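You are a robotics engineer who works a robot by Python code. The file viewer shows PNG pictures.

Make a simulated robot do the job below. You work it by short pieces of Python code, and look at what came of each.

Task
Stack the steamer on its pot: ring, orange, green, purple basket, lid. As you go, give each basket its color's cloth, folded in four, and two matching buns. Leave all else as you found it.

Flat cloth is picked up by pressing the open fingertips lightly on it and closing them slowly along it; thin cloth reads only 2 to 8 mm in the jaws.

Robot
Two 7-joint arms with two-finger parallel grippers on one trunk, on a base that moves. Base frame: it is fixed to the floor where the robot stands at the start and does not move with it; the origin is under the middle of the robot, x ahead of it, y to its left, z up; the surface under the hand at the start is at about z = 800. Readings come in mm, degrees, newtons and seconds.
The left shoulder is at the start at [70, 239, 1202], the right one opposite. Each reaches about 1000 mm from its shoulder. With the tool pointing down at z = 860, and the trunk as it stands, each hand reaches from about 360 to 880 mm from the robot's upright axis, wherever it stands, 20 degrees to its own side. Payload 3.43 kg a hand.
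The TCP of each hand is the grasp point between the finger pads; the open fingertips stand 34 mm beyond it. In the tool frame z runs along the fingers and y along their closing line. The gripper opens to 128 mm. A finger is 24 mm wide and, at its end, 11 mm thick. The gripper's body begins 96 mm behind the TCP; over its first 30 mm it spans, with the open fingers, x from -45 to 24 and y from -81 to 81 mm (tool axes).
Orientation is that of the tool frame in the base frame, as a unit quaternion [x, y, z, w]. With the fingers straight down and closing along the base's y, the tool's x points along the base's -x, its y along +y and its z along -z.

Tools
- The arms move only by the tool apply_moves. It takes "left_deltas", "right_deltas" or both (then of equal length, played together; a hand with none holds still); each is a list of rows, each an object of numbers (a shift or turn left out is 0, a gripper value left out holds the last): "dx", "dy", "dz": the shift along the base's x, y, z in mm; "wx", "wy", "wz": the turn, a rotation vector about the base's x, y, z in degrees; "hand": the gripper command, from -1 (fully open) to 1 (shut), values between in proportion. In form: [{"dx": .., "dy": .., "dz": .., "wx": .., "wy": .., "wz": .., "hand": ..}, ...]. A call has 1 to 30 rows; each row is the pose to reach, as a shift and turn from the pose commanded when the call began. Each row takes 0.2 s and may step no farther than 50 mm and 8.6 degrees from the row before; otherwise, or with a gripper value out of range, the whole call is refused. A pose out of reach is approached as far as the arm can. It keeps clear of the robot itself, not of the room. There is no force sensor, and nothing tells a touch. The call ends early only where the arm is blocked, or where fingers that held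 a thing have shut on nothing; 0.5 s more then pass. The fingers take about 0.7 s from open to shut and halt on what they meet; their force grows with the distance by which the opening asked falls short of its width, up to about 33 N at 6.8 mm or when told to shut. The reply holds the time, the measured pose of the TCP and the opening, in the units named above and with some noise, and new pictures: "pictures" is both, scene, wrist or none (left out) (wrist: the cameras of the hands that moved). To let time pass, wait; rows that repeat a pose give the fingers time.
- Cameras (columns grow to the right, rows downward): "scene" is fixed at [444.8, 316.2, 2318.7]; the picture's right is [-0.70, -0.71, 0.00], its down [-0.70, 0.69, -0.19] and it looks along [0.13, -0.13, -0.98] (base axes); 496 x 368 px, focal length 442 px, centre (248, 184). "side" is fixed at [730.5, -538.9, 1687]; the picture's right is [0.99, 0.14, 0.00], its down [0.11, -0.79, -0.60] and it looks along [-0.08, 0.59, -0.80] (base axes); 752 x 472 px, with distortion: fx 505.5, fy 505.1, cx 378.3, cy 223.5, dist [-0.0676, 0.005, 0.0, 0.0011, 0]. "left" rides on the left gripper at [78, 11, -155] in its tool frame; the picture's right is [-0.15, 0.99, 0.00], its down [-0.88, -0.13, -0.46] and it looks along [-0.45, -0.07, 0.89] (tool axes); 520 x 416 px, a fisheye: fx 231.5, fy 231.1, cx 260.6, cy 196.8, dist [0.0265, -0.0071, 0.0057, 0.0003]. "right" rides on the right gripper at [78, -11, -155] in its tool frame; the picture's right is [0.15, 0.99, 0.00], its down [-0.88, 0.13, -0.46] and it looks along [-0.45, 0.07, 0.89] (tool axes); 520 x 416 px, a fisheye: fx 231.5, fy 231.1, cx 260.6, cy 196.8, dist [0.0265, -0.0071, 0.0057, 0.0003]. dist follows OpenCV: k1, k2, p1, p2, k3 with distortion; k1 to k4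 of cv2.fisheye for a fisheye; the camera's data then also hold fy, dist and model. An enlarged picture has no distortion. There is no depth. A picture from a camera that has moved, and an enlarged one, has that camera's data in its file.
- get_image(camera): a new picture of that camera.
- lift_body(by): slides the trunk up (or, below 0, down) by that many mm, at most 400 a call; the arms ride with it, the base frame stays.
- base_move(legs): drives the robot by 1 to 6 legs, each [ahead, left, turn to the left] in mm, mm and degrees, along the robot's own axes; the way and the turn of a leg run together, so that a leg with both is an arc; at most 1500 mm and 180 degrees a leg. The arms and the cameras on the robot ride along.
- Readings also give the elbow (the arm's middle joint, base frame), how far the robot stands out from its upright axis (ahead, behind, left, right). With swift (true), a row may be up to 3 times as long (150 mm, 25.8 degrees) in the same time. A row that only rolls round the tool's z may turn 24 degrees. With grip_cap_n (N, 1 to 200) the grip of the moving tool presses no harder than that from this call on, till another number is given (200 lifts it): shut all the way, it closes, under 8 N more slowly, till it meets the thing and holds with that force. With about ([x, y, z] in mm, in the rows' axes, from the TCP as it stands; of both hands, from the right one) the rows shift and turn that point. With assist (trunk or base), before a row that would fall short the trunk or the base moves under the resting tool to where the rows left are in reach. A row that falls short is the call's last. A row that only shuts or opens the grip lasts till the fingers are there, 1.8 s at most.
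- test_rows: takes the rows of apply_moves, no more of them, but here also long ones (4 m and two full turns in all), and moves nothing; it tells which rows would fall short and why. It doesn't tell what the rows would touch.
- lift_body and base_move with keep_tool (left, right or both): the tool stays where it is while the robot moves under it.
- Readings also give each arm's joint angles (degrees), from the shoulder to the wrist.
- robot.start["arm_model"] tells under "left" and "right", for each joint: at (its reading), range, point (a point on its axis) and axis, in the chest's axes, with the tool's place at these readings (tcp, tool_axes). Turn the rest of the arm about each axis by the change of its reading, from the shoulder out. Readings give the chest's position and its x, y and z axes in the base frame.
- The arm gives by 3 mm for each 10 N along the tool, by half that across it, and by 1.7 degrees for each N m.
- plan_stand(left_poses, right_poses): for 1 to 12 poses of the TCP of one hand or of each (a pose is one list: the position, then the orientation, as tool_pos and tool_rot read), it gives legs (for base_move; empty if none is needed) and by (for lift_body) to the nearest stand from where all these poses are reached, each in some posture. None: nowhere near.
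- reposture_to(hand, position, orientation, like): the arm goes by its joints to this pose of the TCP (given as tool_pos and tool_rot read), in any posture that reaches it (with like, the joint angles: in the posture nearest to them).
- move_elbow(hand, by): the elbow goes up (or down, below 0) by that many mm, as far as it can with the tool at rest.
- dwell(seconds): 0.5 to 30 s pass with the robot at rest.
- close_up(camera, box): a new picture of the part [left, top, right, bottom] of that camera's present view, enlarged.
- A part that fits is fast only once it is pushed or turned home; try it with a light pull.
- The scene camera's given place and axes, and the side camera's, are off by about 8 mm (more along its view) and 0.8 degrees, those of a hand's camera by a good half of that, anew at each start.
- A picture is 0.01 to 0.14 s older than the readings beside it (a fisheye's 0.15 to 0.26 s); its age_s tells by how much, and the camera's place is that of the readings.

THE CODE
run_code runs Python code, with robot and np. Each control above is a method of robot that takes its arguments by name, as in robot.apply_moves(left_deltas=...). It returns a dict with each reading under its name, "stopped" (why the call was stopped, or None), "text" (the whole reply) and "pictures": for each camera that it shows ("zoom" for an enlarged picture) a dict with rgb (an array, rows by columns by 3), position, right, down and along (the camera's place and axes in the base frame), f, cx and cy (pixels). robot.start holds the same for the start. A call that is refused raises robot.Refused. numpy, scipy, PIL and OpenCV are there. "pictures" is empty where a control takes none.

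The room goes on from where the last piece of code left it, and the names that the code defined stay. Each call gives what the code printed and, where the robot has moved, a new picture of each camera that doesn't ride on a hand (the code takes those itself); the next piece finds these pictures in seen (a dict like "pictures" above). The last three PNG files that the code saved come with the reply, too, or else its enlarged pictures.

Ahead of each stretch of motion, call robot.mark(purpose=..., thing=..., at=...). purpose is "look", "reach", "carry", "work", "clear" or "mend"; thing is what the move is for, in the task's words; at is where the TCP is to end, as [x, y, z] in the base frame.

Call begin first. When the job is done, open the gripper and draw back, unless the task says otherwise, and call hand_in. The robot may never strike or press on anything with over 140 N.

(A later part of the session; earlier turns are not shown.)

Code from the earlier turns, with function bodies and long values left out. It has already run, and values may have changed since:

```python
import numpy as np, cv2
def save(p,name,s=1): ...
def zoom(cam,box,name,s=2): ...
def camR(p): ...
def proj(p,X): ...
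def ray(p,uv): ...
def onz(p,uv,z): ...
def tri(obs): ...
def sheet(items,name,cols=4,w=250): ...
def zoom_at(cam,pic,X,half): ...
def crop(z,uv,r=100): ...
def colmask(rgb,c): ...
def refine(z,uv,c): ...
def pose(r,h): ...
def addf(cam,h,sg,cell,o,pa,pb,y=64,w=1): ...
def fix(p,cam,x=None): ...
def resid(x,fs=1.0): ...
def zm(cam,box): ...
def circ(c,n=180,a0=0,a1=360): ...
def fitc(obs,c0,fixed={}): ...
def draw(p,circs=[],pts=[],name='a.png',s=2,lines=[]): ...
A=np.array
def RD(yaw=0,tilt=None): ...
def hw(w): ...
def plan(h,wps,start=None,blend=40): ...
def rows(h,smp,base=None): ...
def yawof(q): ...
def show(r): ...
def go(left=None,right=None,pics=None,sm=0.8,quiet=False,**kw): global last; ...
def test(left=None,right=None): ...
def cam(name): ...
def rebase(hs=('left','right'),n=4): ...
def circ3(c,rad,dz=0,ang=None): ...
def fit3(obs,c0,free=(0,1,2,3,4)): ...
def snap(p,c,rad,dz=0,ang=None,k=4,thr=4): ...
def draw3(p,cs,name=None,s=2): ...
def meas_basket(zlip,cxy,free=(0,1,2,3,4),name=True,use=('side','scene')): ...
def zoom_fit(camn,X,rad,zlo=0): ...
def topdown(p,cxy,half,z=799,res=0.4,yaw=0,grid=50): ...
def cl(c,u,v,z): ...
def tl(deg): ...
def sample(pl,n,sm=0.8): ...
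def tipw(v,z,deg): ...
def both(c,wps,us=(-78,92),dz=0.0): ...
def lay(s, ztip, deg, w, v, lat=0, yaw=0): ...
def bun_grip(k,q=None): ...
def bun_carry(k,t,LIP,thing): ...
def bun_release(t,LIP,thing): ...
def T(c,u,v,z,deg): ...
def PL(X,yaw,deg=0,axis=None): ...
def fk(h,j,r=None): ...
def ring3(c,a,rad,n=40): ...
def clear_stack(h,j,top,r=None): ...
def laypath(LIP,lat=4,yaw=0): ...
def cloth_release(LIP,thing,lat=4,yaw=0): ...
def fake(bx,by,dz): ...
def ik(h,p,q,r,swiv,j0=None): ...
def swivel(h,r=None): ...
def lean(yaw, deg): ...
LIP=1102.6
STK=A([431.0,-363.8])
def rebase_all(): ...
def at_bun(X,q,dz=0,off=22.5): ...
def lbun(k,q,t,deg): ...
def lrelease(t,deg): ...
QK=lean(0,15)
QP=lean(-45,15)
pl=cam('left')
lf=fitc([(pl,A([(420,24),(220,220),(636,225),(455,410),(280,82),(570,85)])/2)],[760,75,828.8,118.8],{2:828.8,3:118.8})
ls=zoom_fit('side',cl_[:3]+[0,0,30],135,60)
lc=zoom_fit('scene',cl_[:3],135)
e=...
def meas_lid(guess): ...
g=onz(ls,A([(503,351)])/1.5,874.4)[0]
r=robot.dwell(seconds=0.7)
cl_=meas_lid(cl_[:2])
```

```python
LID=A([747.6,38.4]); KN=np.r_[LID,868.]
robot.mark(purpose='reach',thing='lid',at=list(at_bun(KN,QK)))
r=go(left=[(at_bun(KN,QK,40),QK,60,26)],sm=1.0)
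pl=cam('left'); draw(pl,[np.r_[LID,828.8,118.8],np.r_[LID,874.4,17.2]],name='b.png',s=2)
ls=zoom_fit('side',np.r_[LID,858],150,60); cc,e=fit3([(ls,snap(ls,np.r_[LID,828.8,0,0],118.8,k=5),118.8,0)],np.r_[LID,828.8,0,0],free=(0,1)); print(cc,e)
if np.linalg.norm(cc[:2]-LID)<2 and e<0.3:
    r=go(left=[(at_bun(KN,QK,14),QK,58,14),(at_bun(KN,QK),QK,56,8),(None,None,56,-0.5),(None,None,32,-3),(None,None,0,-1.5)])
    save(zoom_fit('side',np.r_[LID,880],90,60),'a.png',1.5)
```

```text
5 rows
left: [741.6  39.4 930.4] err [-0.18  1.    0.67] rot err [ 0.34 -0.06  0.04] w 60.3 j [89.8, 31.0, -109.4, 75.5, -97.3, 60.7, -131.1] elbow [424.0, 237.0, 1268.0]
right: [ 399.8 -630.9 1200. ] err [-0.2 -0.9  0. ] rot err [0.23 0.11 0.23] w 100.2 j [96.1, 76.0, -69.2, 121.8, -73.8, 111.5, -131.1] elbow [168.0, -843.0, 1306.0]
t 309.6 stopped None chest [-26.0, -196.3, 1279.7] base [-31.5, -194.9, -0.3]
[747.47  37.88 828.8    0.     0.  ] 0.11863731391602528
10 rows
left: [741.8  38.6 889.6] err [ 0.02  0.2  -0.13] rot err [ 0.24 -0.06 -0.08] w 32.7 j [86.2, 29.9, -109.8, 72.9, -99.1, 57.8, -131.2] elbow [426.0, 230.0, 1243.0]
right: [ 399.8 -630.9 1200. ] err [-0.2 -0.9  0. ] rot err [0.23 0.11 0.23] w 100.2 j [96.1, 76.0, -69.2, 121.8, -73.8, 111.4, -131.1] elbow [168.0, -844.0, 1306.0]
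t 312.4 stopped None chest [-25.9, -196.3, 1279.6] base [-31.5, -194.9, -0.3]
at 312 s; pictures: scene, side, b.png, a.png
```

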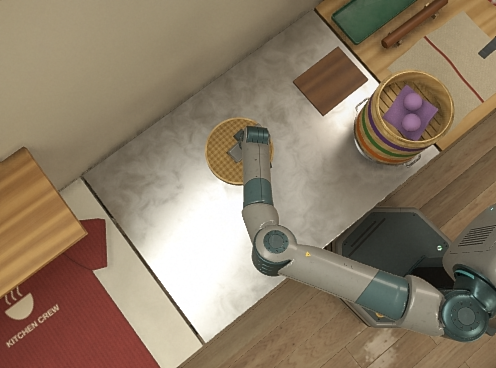

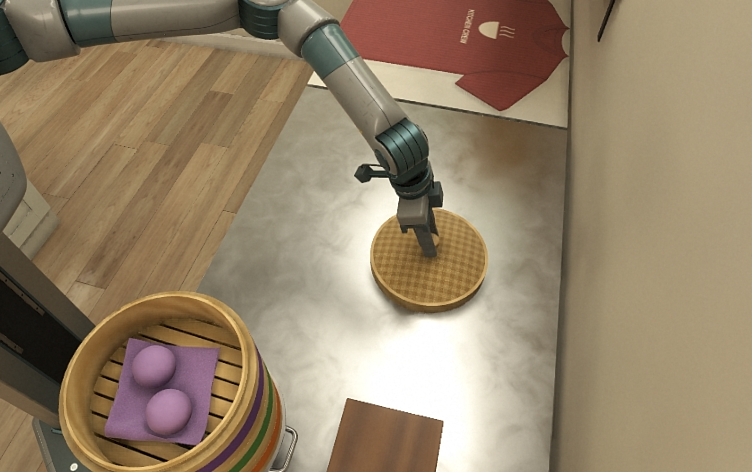

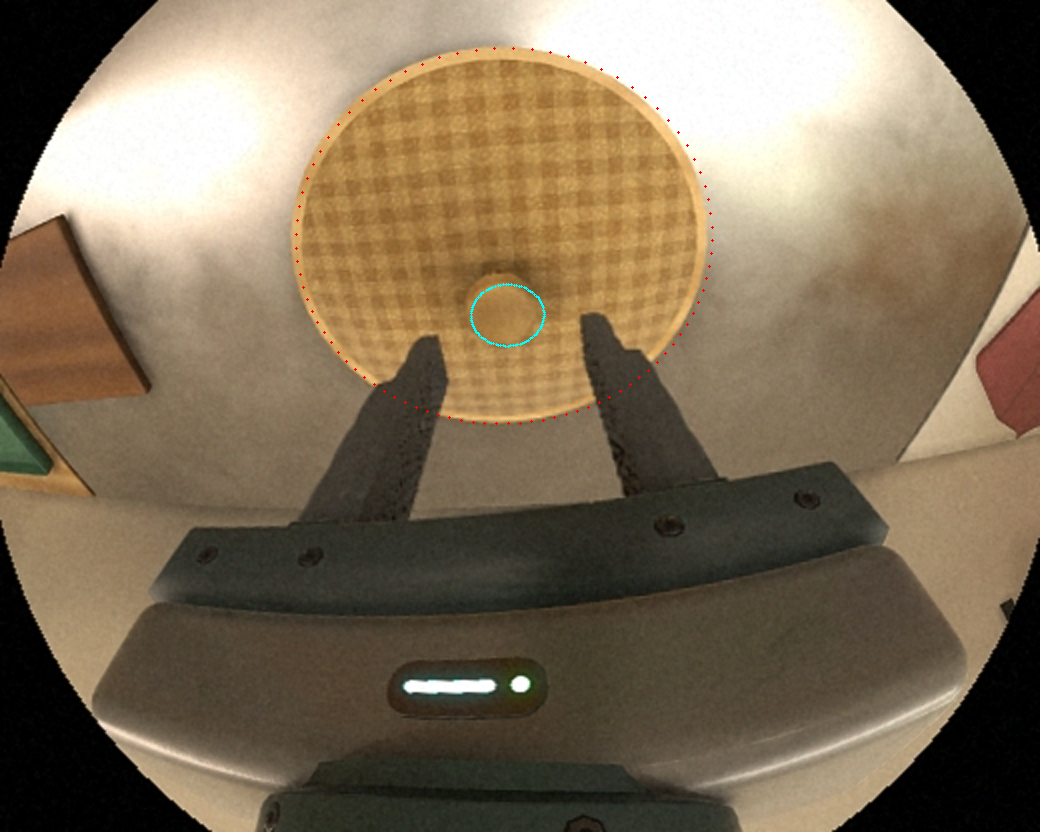

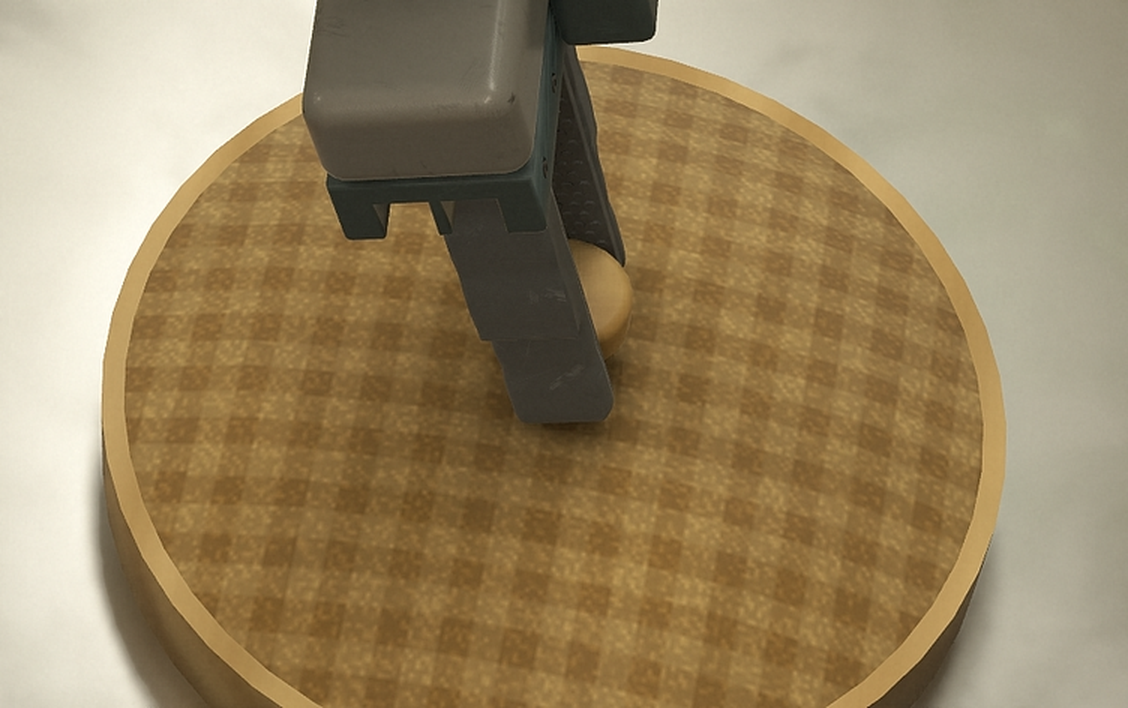

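```python
KS=np.r_[STK,868+(LIP-11.2-800)]
robot.mark(purpose='carry',thing='lid',at=list(at_bun(KS,QP)))
r=go(left=[(at_bun(KN,QK,20),QK,0,10),(at_bun(KN+[-40,-40,220],lean(-8,15)),lean(-8,15),0,34),(at_bun(KN+[-125,-155,338],lean(-22,15)),lean(-22,15),0,34),(at_bun(KS+[25,32,44],QP),QP,0,32),(at_bun(KS,QP,26),QP,0,14)],sm=1.5)
def meas_lid2(zrim):
    c=np.r_[STK,zrim,0,0]; ls=zoom_fit('side',c[:3],135,30); lc=zoom_fit('scene',c[:3],135,30); pl=cam('left'); pr=cam('right')
    for it,kk in enumerate((2,1.5,1,1)):
        c,e=fit3([(pp,snap(pp,c,118.8,k=k*kk),118.8,0) for pp,k in((ls,4),(lc,4))],c)
    print('lid',c,e)
    draw3(ls,[(c,118.8,0)],'a.png',1.5); draw3(lc,[(c,118.8,0)],'b.png',1.8); draw3(pl,[(c,118.8,0)],'c.png',1.5)
    return c
c=meas_lid2(LIP-11.2+28.8+26)
```

```text
27 rows
left: [ 427.1 -359.4 1207.4] err [0.22 0.28 0.27] rot err [0.1  0.05 0.31] w 32.7 j [115.6, 1.3, -91.2, 106.3, -78.7, 75.0, -118.9] elbow [427.0, 20.0, 1468.0]
right: [ 399.7 -631.2 1199.8] err [-0.3 -1.2 -0.2] rot err [0.23 0.11 0.23] w 100.2 j [96.0, 75.9, -69.4, 122.0, -74.0, 111.2, -130.9] elbow [169.0, -843.1, 1308.0]
t 318.2 stopped None chest [-26.5, -198.2, 1282.2] base [-31.5, -194.9, -0.3]
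lid [ 430.07 -363.79 1146.24    0.07    0.1 ] 0.20830196719237648
at 318 s; pictures: scene, side, a.png, b.png, c.png
```

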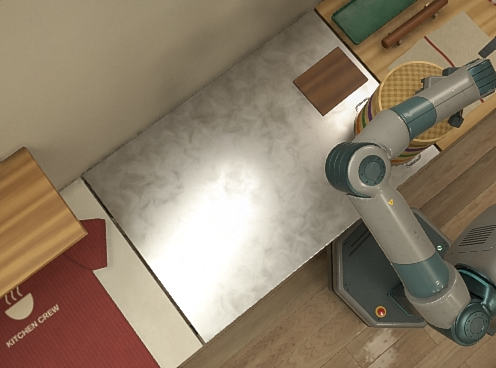

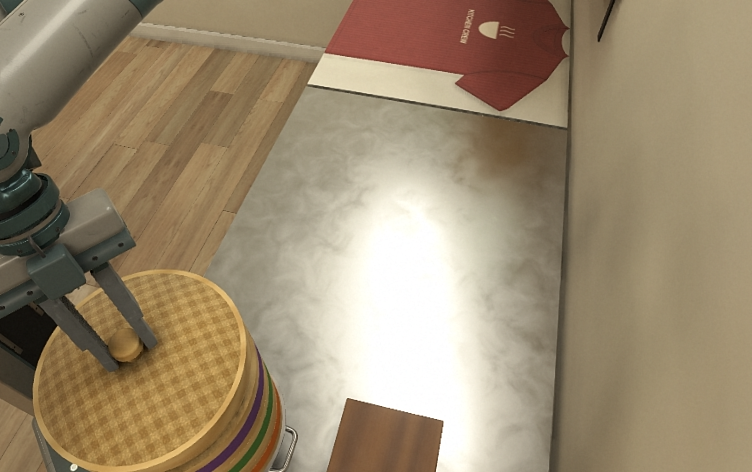

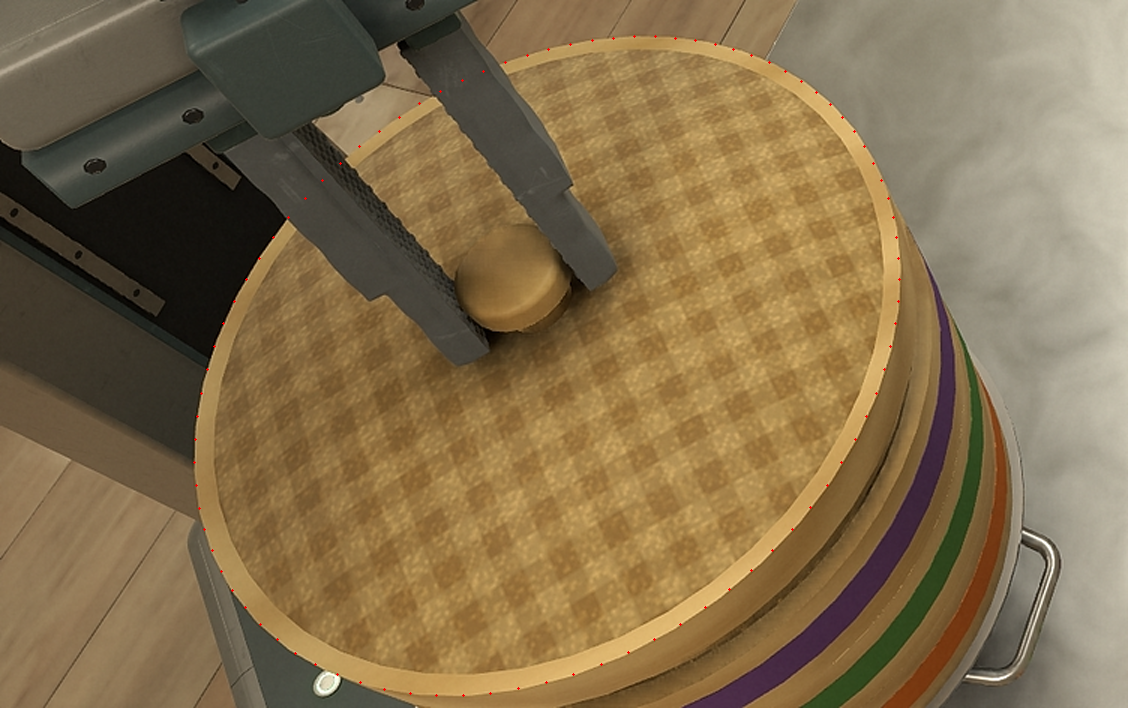

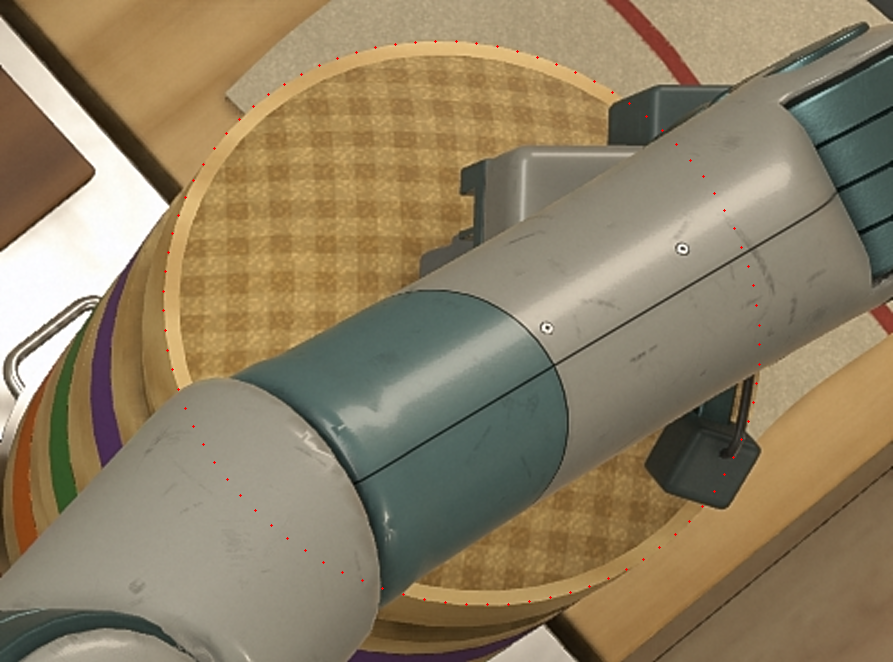

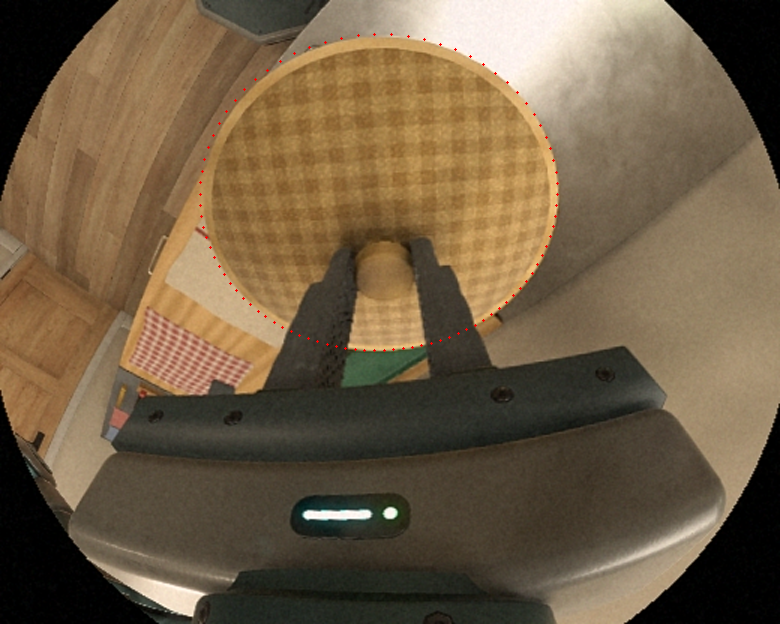

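```python
KS2=KS+[0.9,0,0]
r=go(left=[(at_bun(KS2,QP,16),QP,0,7),(at_bun(KS2,QP,-2.5),QP,0,4.5)])
c=meas_lid2(1121)
```

```text
7 rows
left: [ 427.1 -359.7 1182.8] err [-0.68 -0.02  4.17] rot err [ 0.07 -0.06  0.21] w 32.7 j [113.8, 0.9, -92.9, 107.5, -81.5, 73.6, -117.3] elbow [433.0, 17.0, 1454.0]
right: [ 399.2 -630.8 1200.2] err [-0.8 -0.8  0.2] rot err [0.23 0.11 0.23] w 100.2 j [96.0, 75.9, -69.5, 122.0, -74.0, 111.1, -130.9] elbow [169.0, -843.1, 1308.0]
t 319.9 stopped None chest [-27.1, -197.7, 1282.4] base [-31.5, -194.9, -0.3]
lid [ 430.15 -364.38 1121.45    0.01    0.05] 0.18582237589355088
at 320 s; pictures: scene, side, a.png, b.png, c.png
```

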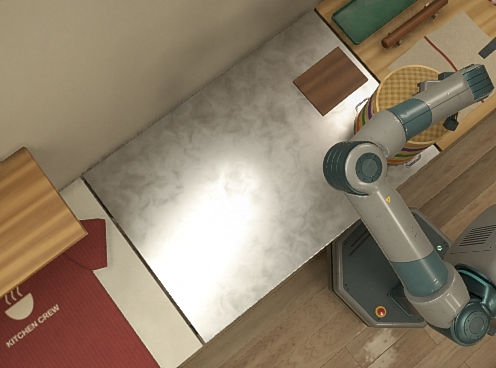

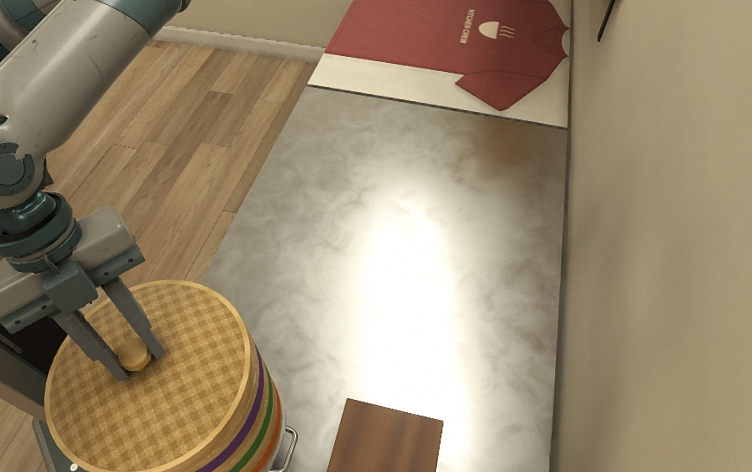

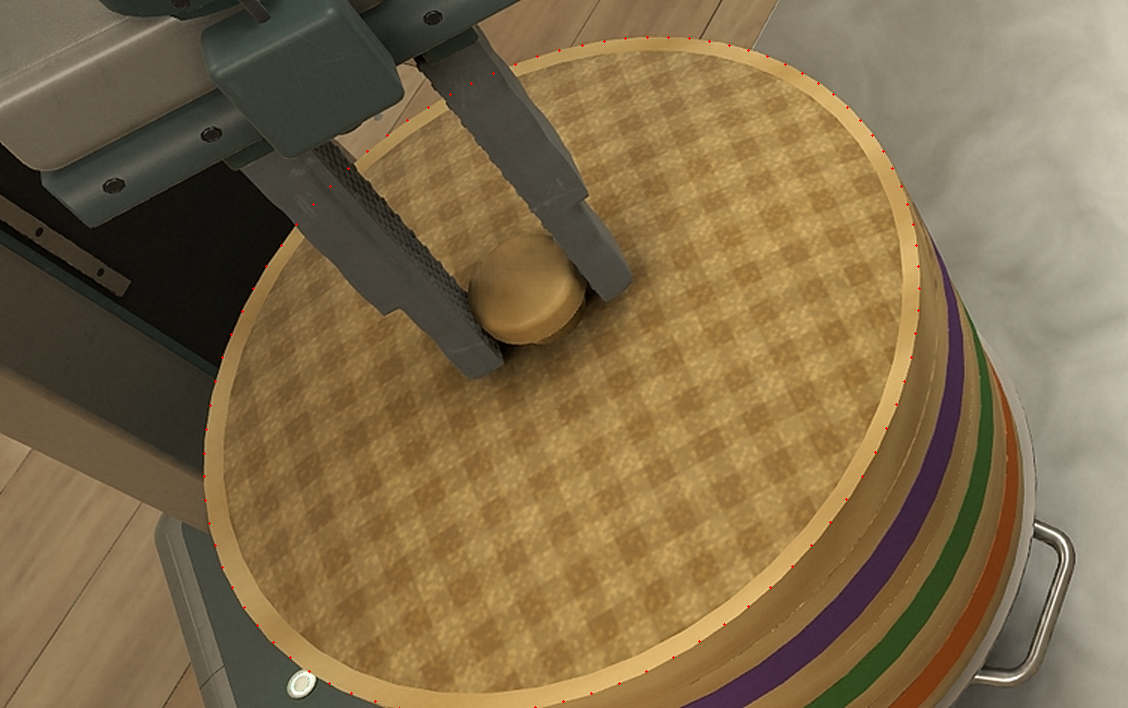

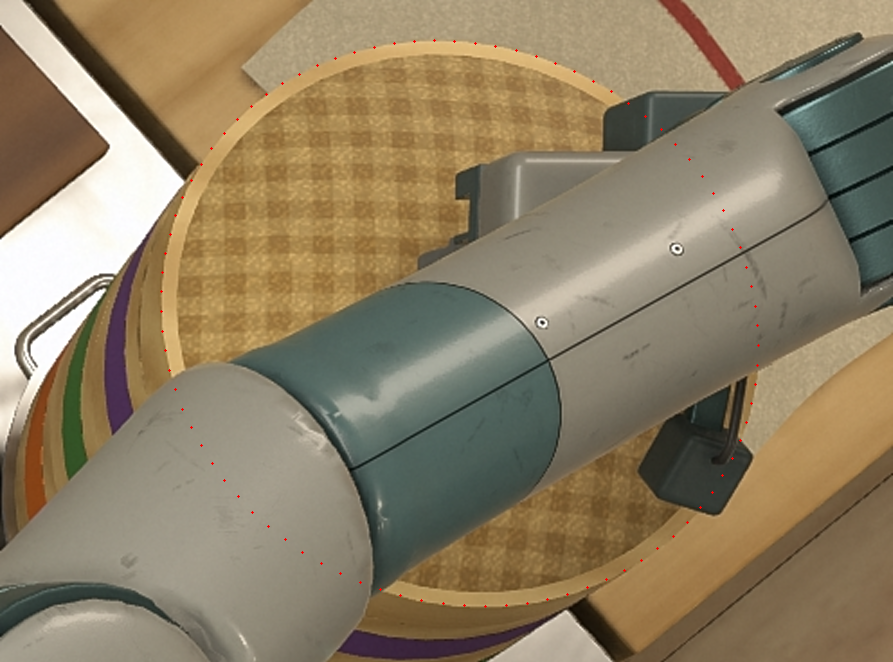

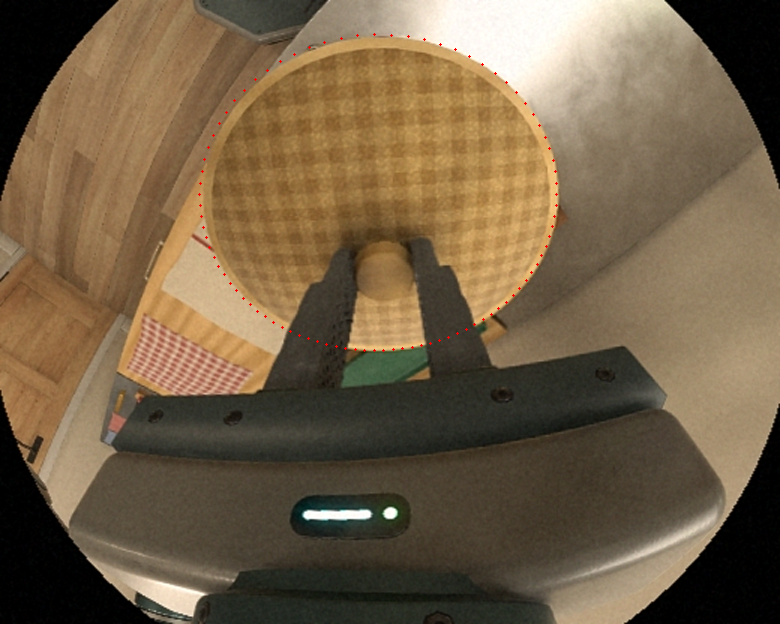

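```python
robot.mark(purpose='clear',thing='lid',at=[430,-90,1230])
r=go(left=[(at_bun(KS+[0.3,0,0],QP,1.2),QP,60,-2.5),(None,None,64,-0.7),(at_bun(KS,QP,50)+[-4,6,0],QP,90,20),((430,-90,1230),RD(-15),128,38)],sm=1.2)
c=meas_lid2(1121)
save(zoom_fit('scene',np.r_[STK,1130],150,330),'a.png',2)
save(zoom_fit('side',np.r_[STK,1130],150,330),'b.png',1.5)
save(cam('left'),'c.png',2)
```

```text
14 rows
left: [ 429.8  -89.8 1230.9] err [-0.2  0.2  0.9] rot err [ 0.2  -0.26 -0.06] w 127.8 j [120.1, 32.5, -95.2, 119.8, -63.0, 87.3, -109.3] elbow [370.0, 246.0, 1469.0]
right: [ 399.7 -631.3 1199.8] err [-0.3 -1.3 -0.2] rot err [0.23 0.11 0.23] w 100.2 j [96.0, 76.1, -69.4, 121.8, -74.0, 111.2, -131.3] elbow [168.0, -844.0, 1307.0]
t 323.3 stopped None chest [-26.7, -196.7, 1281.5] base [-31.5, -194.9, -0.3]
lid [ 430.13 -364.4  1121.47   -0.04    0.07] 0.17575499234061454
at 323 s; pictures: scene, side, a.png, b.png, c.png
```

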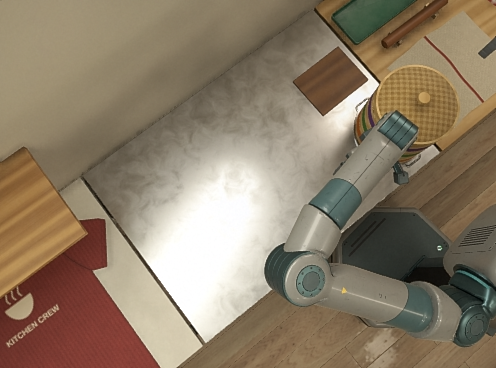

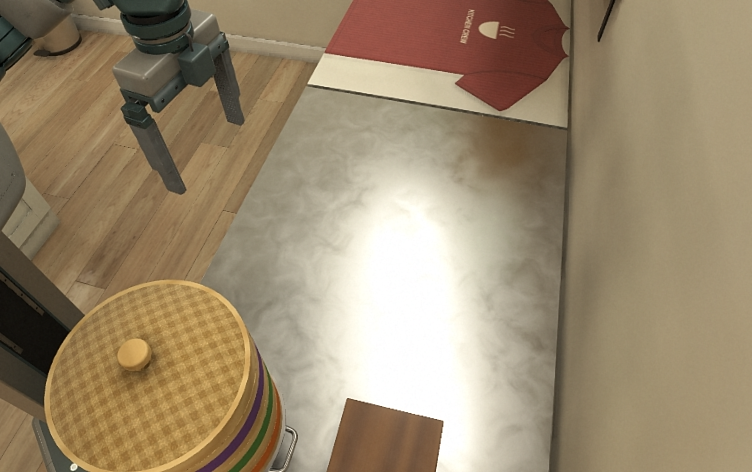

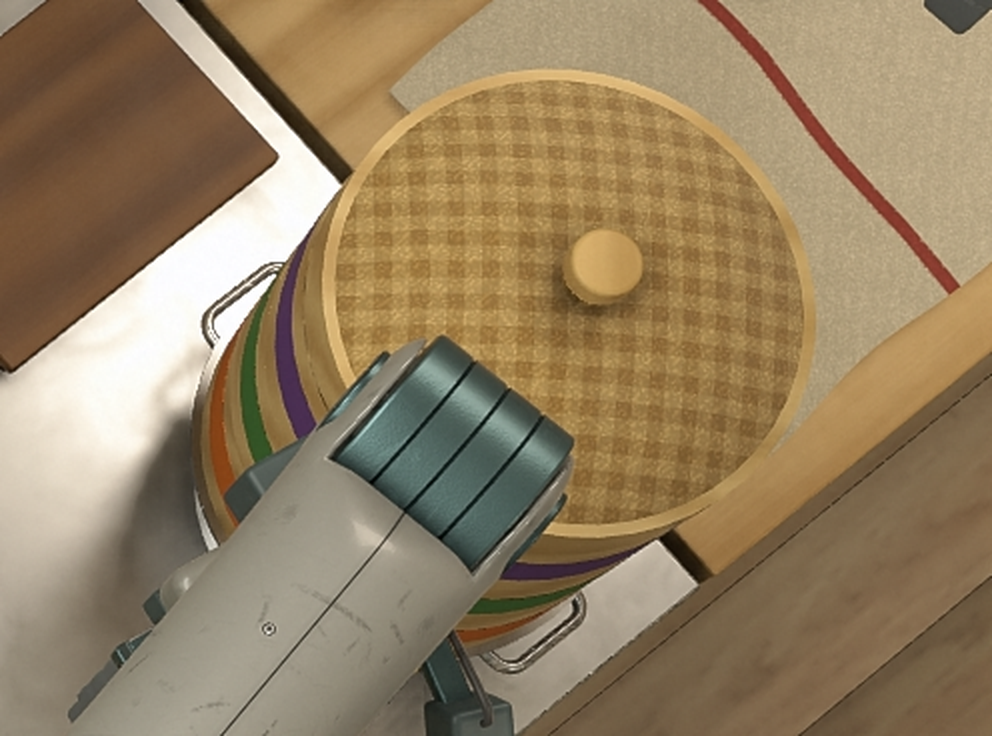

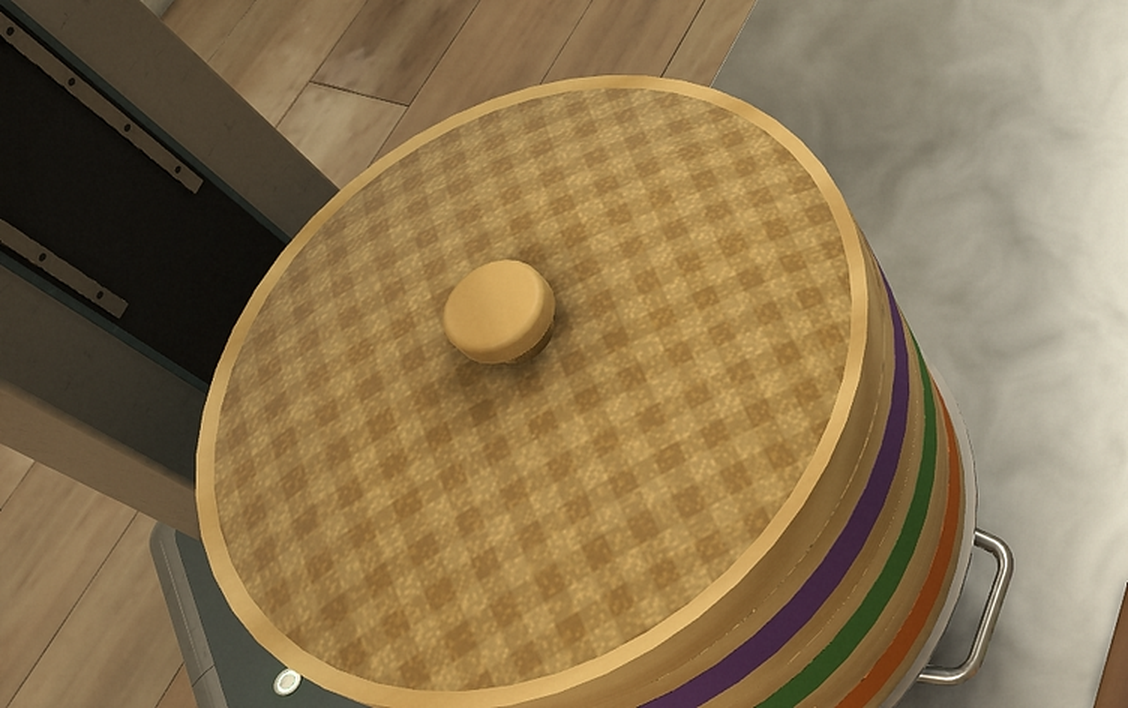

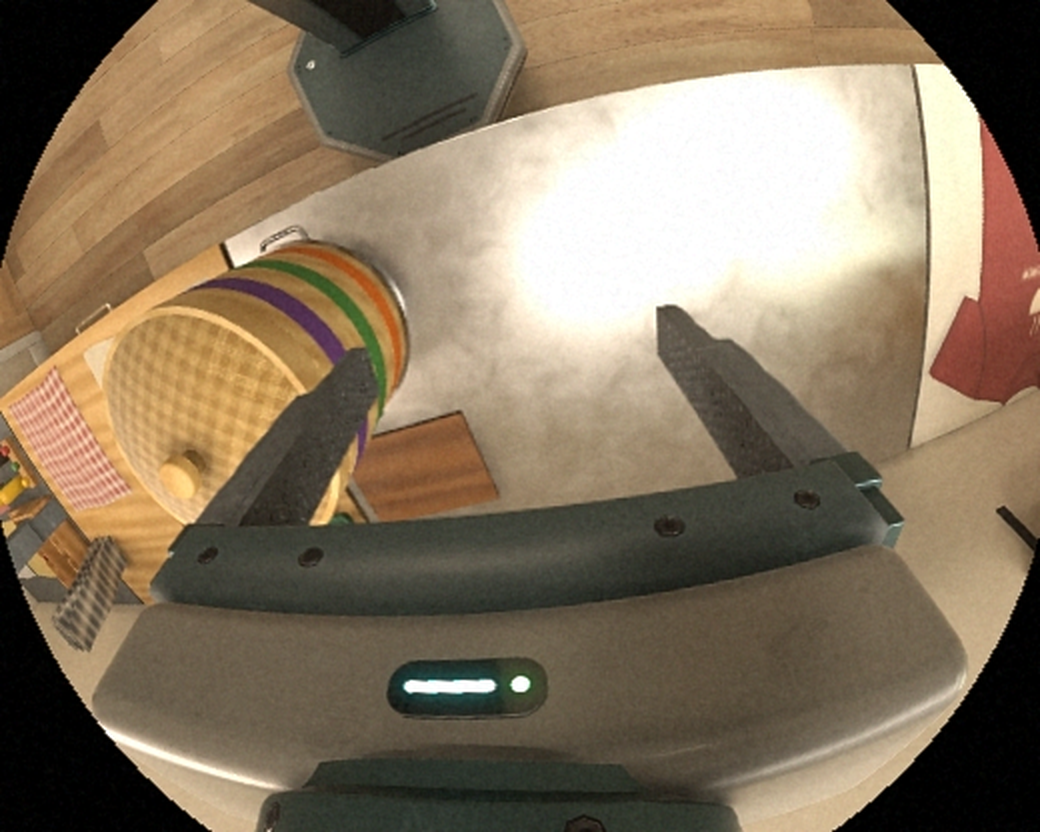

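Request:
hand_in()

```text
Handed in.
```

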